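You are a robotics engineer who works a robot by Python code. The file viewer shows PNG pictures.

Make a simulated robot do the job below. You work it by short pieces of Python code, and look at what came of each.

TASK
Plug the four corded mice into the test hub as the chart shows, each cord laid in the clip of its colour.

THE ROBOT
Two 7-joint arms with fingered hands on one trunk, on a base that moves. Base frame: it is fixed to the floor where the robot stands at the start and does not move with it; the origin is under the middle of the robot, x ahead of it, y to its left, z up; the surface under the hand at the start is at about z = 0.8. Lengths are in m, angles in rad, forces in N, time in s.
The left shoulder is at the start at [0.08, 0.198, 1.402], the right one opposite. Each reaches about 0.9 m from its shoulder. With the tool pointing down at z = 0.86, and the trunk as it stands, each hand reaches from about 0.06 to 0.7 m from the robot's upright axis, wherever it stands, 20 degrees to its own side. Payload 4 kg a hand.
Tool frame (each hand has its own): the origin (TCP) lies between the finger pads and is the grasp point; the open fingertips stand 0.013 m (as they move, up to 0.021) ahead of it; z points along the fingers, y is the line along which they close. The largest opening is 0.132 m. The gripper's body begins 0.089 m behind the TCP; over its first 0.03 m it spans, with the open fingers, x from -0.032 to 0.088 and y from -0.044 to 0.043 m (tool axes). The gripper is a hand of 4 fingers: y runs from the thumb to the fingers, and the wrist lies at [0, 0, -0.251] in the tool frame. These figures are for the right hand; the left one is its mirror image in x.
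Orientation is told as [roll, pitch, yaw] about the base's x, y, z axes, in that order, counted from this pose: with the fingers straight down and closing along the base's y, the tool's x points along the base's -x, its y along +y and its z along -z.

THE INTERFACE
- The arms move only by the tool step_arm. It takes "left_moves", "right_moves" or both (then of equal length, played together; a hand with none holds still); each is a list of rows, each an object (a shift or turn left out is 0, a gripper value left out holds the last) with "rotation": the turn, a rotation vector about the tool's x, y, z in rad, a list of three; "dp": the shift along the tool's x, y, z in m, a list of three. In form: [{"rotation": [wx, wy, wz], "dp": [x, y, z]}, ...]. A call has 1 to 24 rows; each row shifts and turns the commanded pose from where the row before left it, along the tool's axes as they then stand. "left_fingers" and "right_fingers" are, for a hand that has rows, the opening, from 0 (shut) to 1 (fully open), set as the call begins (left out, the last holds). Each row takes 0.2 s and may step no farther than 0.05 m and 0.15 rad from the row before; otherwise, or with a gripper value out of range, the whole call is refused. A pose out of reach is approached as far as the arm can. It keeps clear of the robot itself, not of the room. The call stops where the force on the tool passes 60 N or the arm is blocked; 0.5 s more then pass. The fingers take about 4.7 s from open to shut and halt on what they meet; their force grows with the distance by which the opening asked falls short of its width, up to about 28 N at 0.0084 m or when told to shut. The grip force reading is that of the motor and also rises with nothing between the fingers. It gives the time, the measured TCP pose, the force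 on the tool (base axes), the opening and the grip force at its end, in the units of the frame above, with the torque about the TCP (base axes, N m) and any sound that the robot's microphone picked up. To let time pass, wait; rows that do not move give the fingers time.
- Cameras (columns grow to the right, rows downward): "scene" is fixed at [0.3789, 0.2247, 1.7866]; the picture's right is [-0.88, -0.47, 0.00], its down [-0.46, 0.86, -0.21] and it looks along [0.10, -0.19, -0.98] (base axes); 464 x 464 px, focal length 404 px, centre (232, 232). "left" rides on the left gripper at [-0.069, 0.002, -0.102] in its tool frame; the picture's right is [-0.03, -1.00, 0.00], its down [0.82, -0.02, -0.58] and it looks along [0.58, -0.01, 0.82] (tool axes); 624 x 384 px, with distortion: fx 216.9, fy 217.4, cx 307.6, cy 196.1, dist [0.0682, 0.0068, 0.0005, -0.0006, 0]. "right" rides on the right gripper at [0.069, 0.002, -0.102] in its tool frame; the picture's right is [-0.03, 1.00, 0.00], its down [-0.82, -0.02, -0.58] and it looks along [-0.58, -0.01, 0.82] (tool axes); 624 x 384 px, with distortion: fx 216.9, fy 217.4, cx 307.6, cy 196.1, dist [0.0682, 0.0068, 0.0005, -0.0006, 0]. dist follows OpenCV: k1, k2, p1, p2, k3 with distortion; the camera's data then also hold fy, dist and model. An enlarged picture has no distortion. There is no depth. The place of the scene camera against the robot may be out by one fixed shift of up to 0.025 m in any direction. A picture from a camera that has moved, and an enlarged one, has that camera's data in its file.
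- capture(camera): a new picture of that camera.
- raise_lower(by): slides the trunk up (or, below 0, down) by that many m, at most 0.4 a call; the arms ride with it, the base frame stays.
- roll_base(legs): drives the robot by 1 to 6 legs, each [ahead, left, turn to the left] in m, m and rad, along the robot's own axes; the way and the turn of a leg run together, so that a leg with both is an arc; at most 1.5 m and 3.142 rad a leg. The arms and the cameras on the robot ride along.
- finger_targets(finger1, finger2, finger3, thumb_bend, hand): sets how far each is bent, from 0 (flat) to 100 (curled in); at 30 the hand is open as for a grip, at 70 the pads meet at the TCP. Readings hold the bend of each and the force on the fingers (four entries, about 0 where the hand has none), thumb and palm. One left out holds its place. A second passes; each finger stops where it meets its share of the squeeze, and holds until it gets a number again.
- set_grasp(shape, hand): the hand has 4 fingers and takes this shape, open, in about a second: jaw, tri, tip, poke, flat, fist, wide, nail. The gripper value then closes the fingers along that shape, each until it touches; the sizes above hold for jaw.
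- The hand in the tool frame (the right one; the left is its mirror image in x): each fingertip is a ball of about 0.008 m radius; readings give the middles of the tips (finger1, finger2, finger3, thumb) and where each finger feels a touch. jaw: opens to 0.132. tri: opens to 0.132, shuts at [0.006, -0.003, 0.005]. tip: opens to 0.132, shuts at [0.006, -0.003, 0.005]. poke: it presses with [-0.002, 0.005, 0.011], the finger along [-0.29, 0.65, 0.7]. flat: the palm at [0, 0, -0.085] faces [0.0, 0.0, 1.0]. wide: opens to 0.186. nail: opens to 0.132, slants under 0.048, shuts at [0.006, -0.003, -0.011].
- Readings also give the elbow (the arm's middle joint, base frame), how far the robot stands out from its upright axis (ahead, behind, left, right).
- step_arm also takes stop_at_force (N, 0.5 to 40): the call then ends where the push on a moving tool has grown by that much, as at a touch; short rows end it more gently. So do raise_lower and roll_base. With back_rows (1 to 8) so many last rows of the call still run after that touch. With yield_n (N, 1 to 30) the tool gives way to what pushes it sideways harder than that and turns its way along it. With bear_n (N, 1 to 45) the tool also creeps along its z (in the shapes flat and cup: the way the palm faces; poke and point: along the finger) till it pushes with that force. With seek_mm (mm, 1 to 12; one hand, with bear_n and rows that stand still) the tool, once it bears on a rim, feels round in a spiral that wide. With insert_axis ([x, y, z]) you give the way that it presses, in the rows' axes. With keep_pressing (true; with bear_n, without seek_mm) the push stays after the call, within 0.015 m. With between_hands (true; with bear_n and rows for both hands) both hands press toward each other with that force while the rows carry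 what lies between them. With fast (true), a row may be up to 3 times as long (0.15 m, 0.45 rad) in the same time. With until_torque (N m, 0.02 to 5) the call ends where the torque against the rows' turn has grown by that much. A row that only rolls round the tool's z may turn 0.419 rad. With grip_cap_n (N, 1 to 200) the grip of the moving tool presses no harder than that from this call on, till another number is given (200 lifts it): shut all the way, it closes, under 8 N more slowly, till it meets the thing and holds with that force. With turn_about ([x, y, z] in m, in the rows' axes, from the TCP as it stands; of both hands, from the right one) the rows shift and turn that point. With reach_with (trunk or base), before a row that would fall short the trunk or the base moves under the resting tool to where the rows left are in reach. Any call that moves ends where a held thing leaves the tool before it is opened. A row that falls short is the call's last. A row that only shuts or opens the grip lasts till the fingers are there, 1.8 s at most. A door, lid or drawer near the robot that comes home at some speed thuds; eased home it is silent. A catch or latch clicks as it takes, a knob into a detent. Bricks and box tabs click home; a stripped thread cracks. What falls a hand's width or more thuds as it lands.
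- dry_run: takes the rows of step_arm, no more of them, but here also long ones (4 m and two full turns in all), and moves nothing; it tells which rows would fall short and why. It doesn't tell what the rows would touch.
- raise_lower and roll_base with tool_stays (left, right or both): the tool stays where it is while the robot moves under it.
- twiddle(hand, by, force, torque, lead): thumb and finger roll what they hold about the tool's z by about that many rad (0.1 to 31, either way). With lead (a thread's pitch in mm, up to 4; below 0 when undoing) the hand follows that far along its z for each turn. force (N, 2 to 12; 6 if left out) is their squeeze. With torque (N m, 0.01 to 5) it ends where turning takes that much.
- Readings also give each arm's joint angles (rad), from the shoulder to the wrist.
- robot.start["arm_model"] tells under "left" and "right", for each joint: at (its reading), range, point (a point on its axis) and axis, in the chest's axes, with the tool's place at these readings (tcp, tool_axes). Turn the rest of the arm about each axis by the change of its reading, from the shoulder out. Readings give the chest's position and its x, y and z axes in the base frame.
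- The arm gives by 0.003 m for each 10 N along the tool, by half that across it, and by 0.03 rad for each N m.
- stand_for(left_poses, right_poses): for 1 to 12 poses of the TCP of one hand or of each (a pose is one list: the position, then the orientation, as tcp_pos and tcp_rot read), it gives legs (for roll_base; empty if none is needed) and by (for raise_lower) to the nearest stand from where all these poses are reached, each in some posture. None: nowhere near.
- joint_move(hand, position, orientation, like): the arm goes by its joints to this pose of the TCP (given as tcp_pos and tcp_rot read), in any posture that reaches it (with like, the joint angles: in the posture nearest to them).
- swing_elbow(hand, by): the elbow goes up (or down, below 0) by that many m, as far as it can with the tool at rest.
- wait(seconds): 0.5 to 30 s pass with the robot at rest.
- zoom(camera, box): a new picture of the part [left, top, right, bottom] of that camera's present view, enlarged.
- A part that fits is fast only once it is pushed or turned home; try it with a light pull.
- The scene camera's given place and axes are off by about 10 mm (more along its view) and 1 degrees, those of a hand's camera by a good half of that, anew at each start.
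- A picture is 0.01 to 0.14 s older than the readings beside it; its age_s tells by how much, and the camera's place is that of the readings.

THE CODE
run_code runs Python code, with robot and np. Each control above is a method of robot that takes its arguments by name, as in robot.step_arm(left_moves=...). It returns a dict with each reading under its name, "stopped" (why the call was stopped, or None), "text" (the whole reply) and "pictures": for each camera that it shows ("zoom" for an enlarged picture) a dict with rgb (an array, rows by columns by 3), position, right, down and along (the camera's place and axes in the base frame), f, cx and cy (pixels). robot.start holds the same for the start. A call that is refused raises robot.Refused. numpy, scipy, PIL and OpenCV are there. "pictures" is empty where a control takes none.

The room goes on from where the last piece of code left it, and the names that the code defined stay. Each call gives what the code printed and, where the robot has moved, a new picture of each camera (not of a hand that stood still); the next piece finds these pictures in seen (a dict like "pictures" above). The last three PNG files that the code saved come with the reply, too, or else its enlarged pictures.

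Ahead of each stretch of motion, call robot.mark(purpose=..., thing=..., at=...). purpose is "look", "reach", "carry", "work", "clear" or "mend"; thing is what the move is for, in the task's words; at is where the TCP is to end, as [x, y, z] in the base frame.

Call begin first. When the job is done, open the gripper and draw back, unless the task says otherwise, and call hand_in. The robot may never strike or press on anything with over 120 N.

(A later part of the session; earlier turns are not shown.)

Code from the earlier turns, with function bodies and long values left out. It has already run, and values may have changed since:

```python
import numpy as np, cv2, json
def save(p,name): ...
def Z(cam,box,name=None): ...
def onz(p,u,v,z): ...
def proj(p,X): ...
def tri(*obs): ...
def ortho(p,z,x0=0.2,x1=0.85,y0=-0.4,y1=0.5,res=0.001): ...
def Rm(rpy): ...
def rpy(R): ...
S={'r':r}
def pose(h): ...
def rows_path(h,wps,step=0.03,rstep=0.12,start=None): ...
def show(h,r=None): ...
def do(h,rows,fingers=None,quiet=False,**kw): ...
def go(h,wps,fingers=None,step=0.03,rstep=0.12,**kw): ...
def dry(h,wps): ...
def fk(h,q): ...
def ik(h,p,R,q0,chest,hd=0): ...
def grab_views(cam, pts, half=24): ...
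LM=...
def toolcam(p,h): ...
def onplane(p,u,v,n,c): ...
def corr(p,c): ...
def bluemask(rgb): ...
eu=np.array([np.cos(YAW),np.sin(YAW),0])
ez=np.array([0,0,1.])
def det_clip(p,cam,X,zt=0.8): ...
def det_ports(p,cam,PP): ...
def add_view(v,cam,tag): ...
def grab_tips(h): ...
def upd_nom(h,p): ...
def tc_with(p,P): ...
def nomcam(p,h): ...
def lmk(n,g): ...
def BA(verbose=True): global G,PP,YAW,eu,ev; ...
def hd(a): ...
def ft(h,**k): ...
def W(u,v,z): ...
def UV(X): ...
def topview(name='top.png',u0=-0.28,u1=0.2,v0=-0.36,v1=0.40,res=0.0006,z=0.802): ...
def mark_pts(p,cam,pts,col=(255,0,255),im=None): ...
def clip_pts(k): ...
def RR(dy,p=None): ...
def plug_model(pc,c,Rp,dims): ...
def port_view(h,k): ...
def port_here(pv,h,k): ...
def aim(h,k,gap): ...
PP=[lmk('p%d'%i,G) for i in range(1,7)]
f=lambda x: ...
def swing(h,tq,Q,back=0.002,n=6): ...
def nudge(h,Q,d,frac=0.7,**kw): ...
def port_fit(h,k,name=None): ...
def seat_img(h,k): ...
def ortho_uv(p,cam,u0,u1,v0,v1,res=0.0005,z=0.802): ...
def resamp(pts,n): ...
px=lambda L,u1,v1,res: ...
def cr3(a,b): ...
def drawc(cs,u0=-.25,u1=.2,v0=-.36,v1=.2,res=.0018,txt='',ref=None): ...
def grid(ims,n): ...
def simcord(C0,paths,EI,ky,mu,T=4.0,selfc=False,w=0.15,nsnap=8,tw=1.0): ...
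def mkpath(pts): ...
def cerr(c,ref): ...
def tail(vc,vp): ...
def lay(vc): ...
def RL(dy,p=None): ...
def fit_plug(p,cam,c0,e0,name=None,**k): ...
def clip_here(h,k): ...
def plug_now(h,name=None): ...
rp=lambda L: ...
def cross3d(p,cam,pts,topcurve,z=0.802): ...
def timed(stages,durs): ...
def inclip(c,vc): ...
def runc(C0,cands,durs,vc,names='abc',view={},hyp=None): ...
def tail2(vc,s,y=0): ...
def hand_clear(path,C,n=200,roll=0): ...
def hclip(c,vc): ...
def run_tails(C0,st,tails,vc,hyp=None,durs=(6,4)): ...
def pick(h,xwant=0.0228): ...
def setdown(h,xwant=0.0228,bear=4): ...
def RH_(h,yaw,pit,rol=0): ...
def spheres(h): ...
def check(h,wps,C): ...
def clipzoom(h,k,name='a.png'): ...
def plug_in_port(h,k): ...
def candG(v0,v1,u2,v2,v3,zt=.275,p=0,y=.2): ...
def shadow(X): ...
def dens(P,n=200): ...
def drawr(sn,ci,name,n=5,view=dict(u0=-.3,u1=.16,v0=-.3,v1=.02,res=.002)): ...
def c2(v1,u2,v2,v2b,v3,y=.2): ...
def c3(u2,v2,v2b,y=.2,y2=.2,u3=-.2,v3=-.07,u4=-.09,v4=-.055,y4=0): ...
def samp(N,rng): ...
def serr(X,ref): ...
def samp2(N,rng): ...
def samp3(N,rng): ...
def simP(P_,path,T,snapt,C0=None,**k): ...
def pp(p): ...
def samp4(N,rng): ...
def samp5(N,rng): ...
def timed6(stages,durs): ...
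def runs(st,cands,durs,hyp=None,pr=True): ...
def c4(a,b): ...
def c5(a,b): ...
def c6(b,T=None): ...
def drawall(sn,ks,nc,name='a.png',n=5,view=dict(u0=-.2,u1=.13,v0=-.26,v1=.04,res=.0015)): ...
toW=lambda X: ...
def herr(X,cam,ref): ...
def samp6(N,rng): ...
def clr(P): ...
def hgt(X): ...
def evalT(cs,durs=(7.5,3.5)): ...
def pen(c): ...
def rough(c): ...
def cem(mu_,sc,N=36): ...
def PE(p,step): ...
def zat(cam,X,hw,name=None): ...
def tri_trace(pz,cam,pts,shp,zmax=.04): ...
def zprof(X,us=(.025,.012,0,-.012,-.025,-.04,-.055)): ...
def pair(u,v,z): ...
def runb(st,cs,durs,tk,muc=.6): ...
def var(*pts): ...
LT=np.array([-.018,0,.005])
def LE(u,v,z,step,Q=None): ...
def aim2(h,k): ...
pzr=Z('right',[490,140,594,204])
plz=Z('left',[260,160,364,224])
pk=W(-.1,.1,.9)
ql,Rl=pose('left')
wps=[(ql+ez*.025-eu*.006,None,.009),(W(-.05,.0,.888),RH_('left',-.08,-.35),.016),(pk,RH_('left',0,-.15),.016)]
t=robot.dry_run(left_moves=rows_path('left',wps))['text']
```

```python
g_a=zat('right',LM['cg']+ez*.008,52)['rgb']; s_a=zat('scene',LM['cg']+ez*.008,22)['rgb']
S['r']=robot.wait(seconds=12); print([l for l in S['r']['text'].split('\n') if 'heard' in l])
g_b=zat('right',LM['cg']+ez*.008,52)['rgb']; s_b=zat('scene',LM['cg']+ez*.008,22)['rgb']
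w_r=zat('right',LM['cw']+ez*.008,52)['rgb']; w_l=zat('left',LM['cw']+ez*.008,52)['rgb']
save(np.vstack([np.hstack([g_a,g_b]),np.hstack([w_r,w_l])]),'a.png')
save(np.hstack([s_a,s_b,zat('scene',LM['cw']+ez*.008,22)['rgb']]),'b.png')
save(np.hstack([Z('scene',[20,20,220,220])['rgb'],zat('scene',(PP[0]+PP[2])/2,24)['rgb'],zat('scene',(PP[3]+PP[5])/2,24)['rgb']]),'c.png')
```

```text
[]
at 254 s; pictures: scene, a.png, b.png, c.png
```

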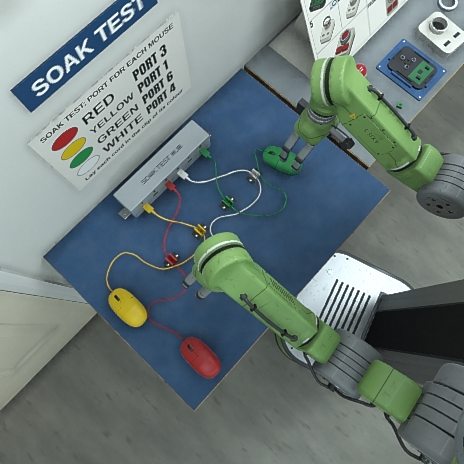

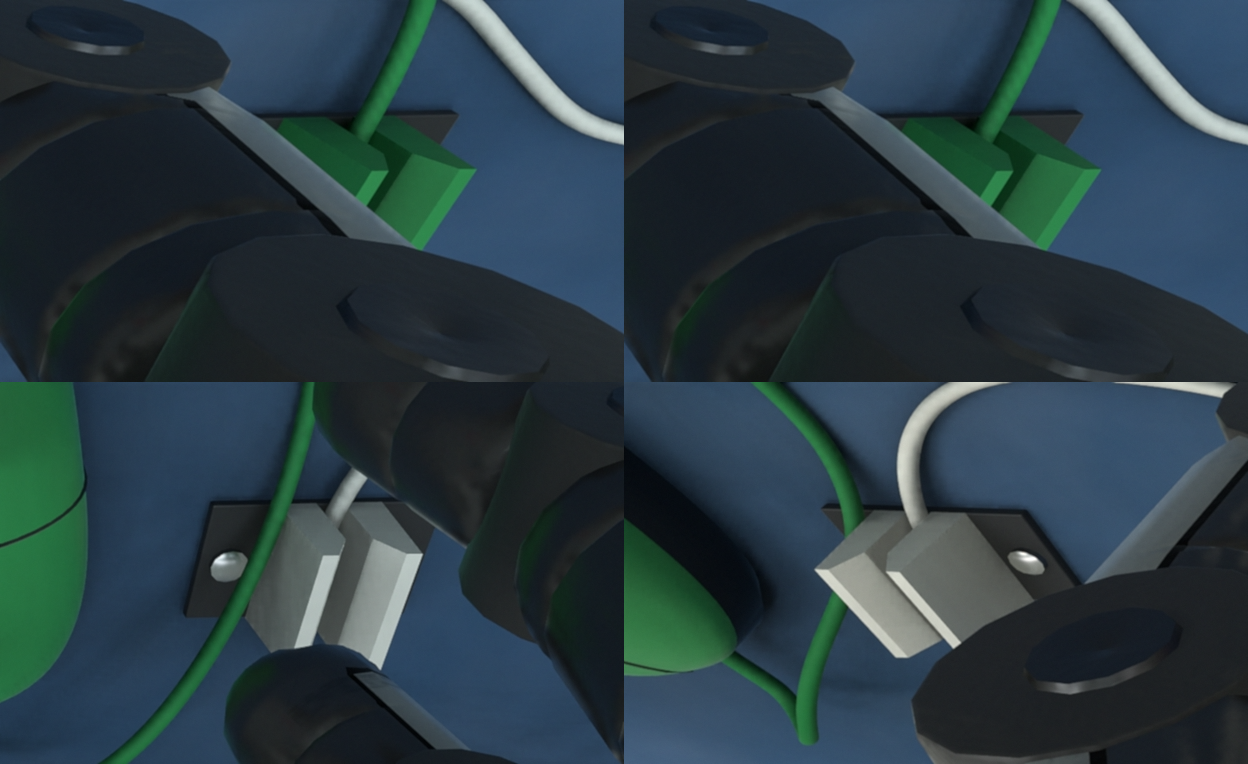

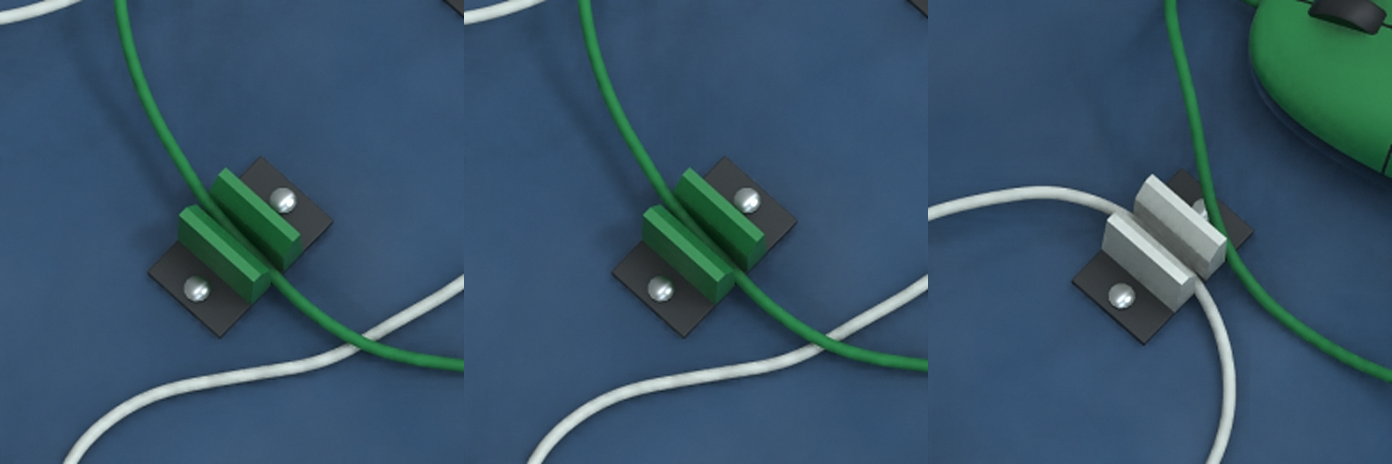

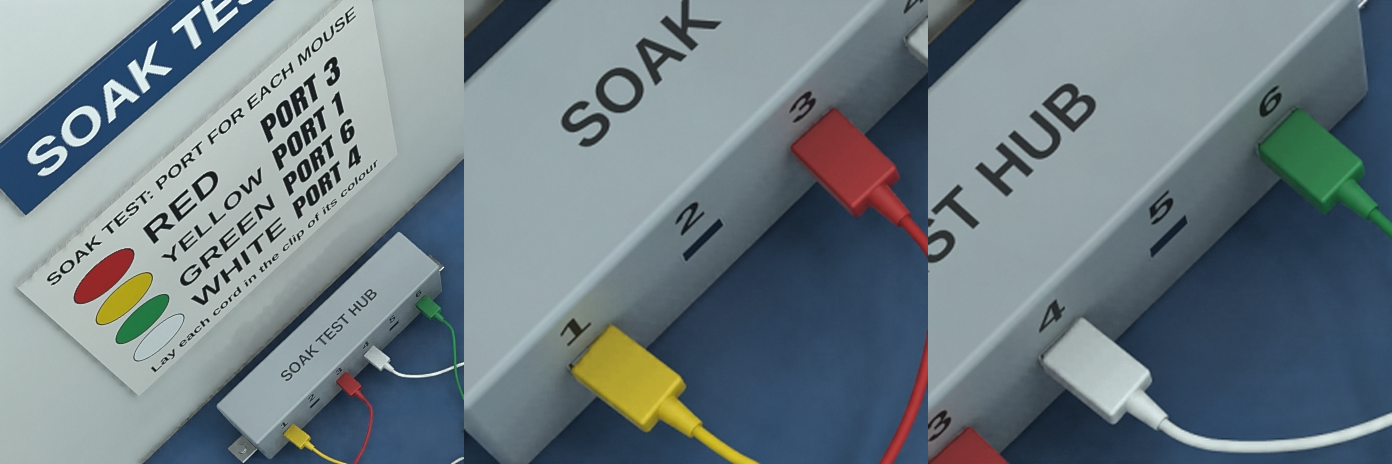

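```python
robot.mark(purpose='clear',thing='mice and cords',at=(pose('right')[0]+ez*.1).tolist())
S['r']=robot.raise_lower(by=.1); print(S['r']['stopped'],S['r']['left_tcp_pos'],S['r']['right_tcp_pos'],S['r']['left_finger_gap'],S['r']['right_finger_gap'])
_=topview('tv.png',-0.28,0.22,-0.36,0.38,0.0007)
im=[zat('left',LM[k]+ez*.008,52)['rgb'] for k in('cr','cy','cg','cw')]
save(np.vstack([np.hstack(im[:2]),np.hstack(im[2:])]),'a.png')
```

```text
None [0.4757, 0.1285, 1.0003] [0.4164, -0.2283, 1.0021] 0.1068 0.104
at 256 s; pictures: scene, right, left, tv.png, a.png
```

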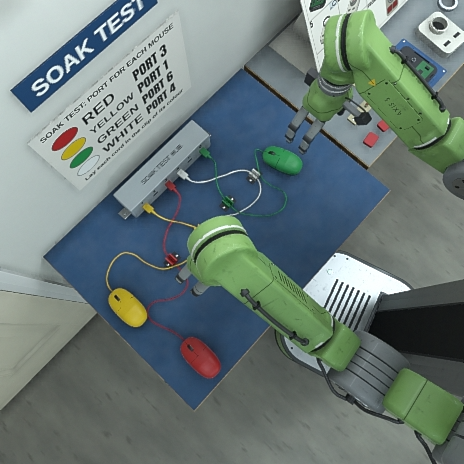

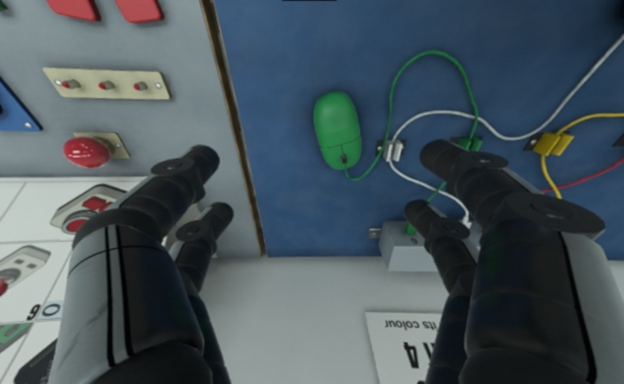

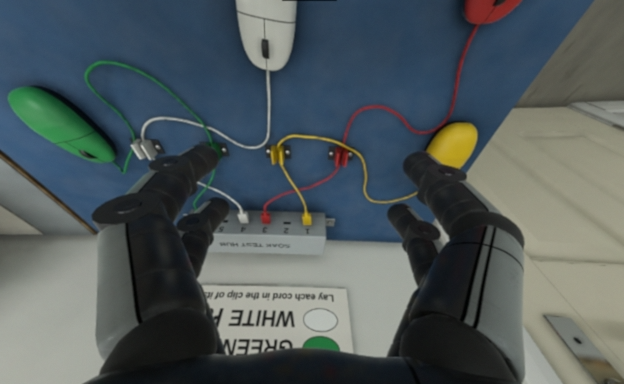

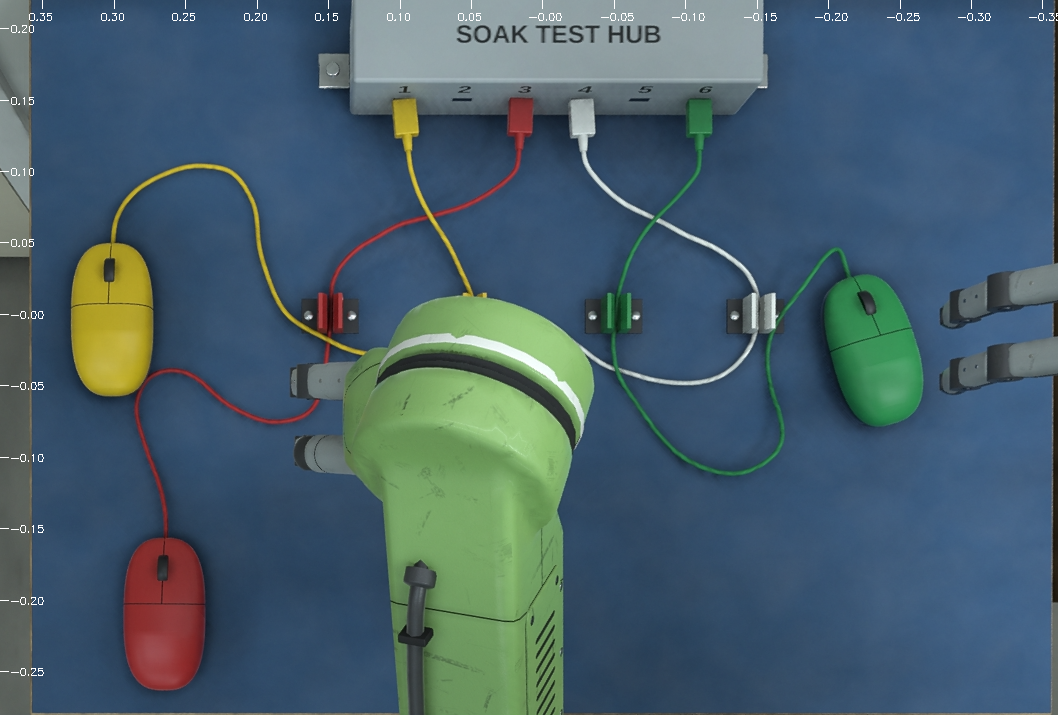

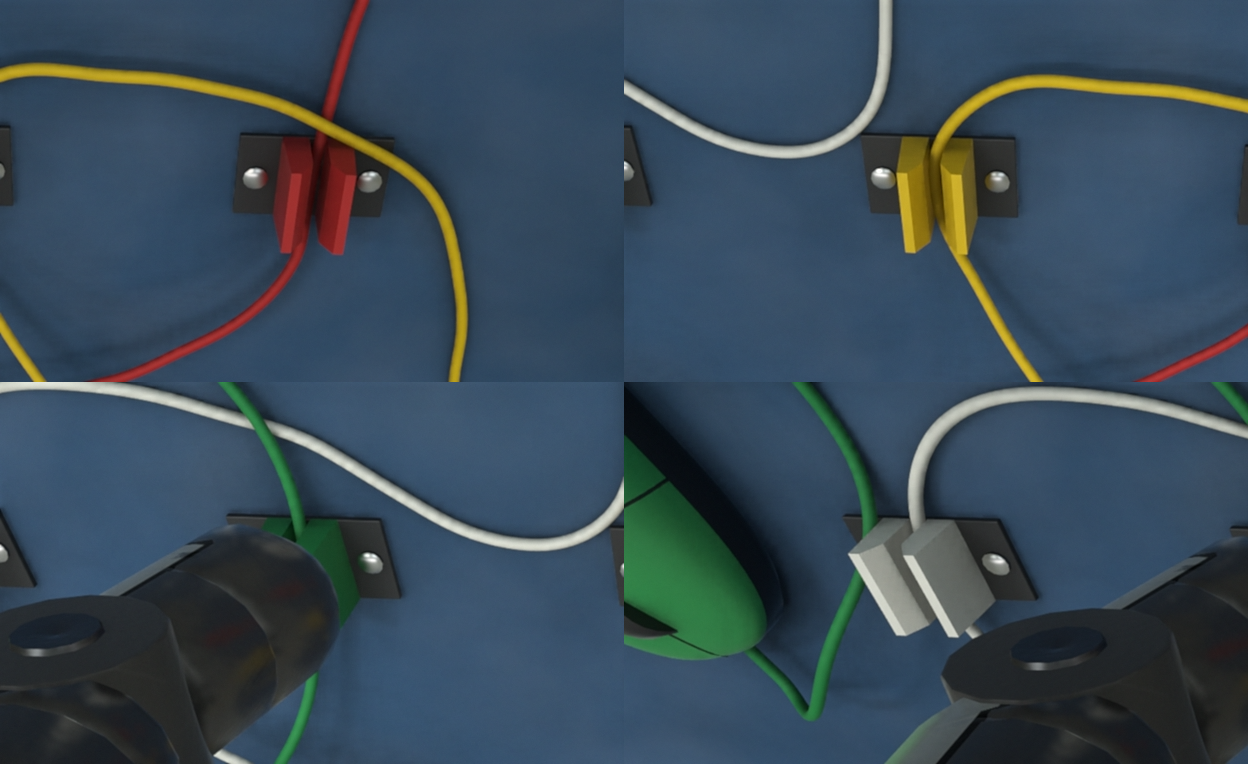

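Request:
hand_in()

```text
Handed in.
```

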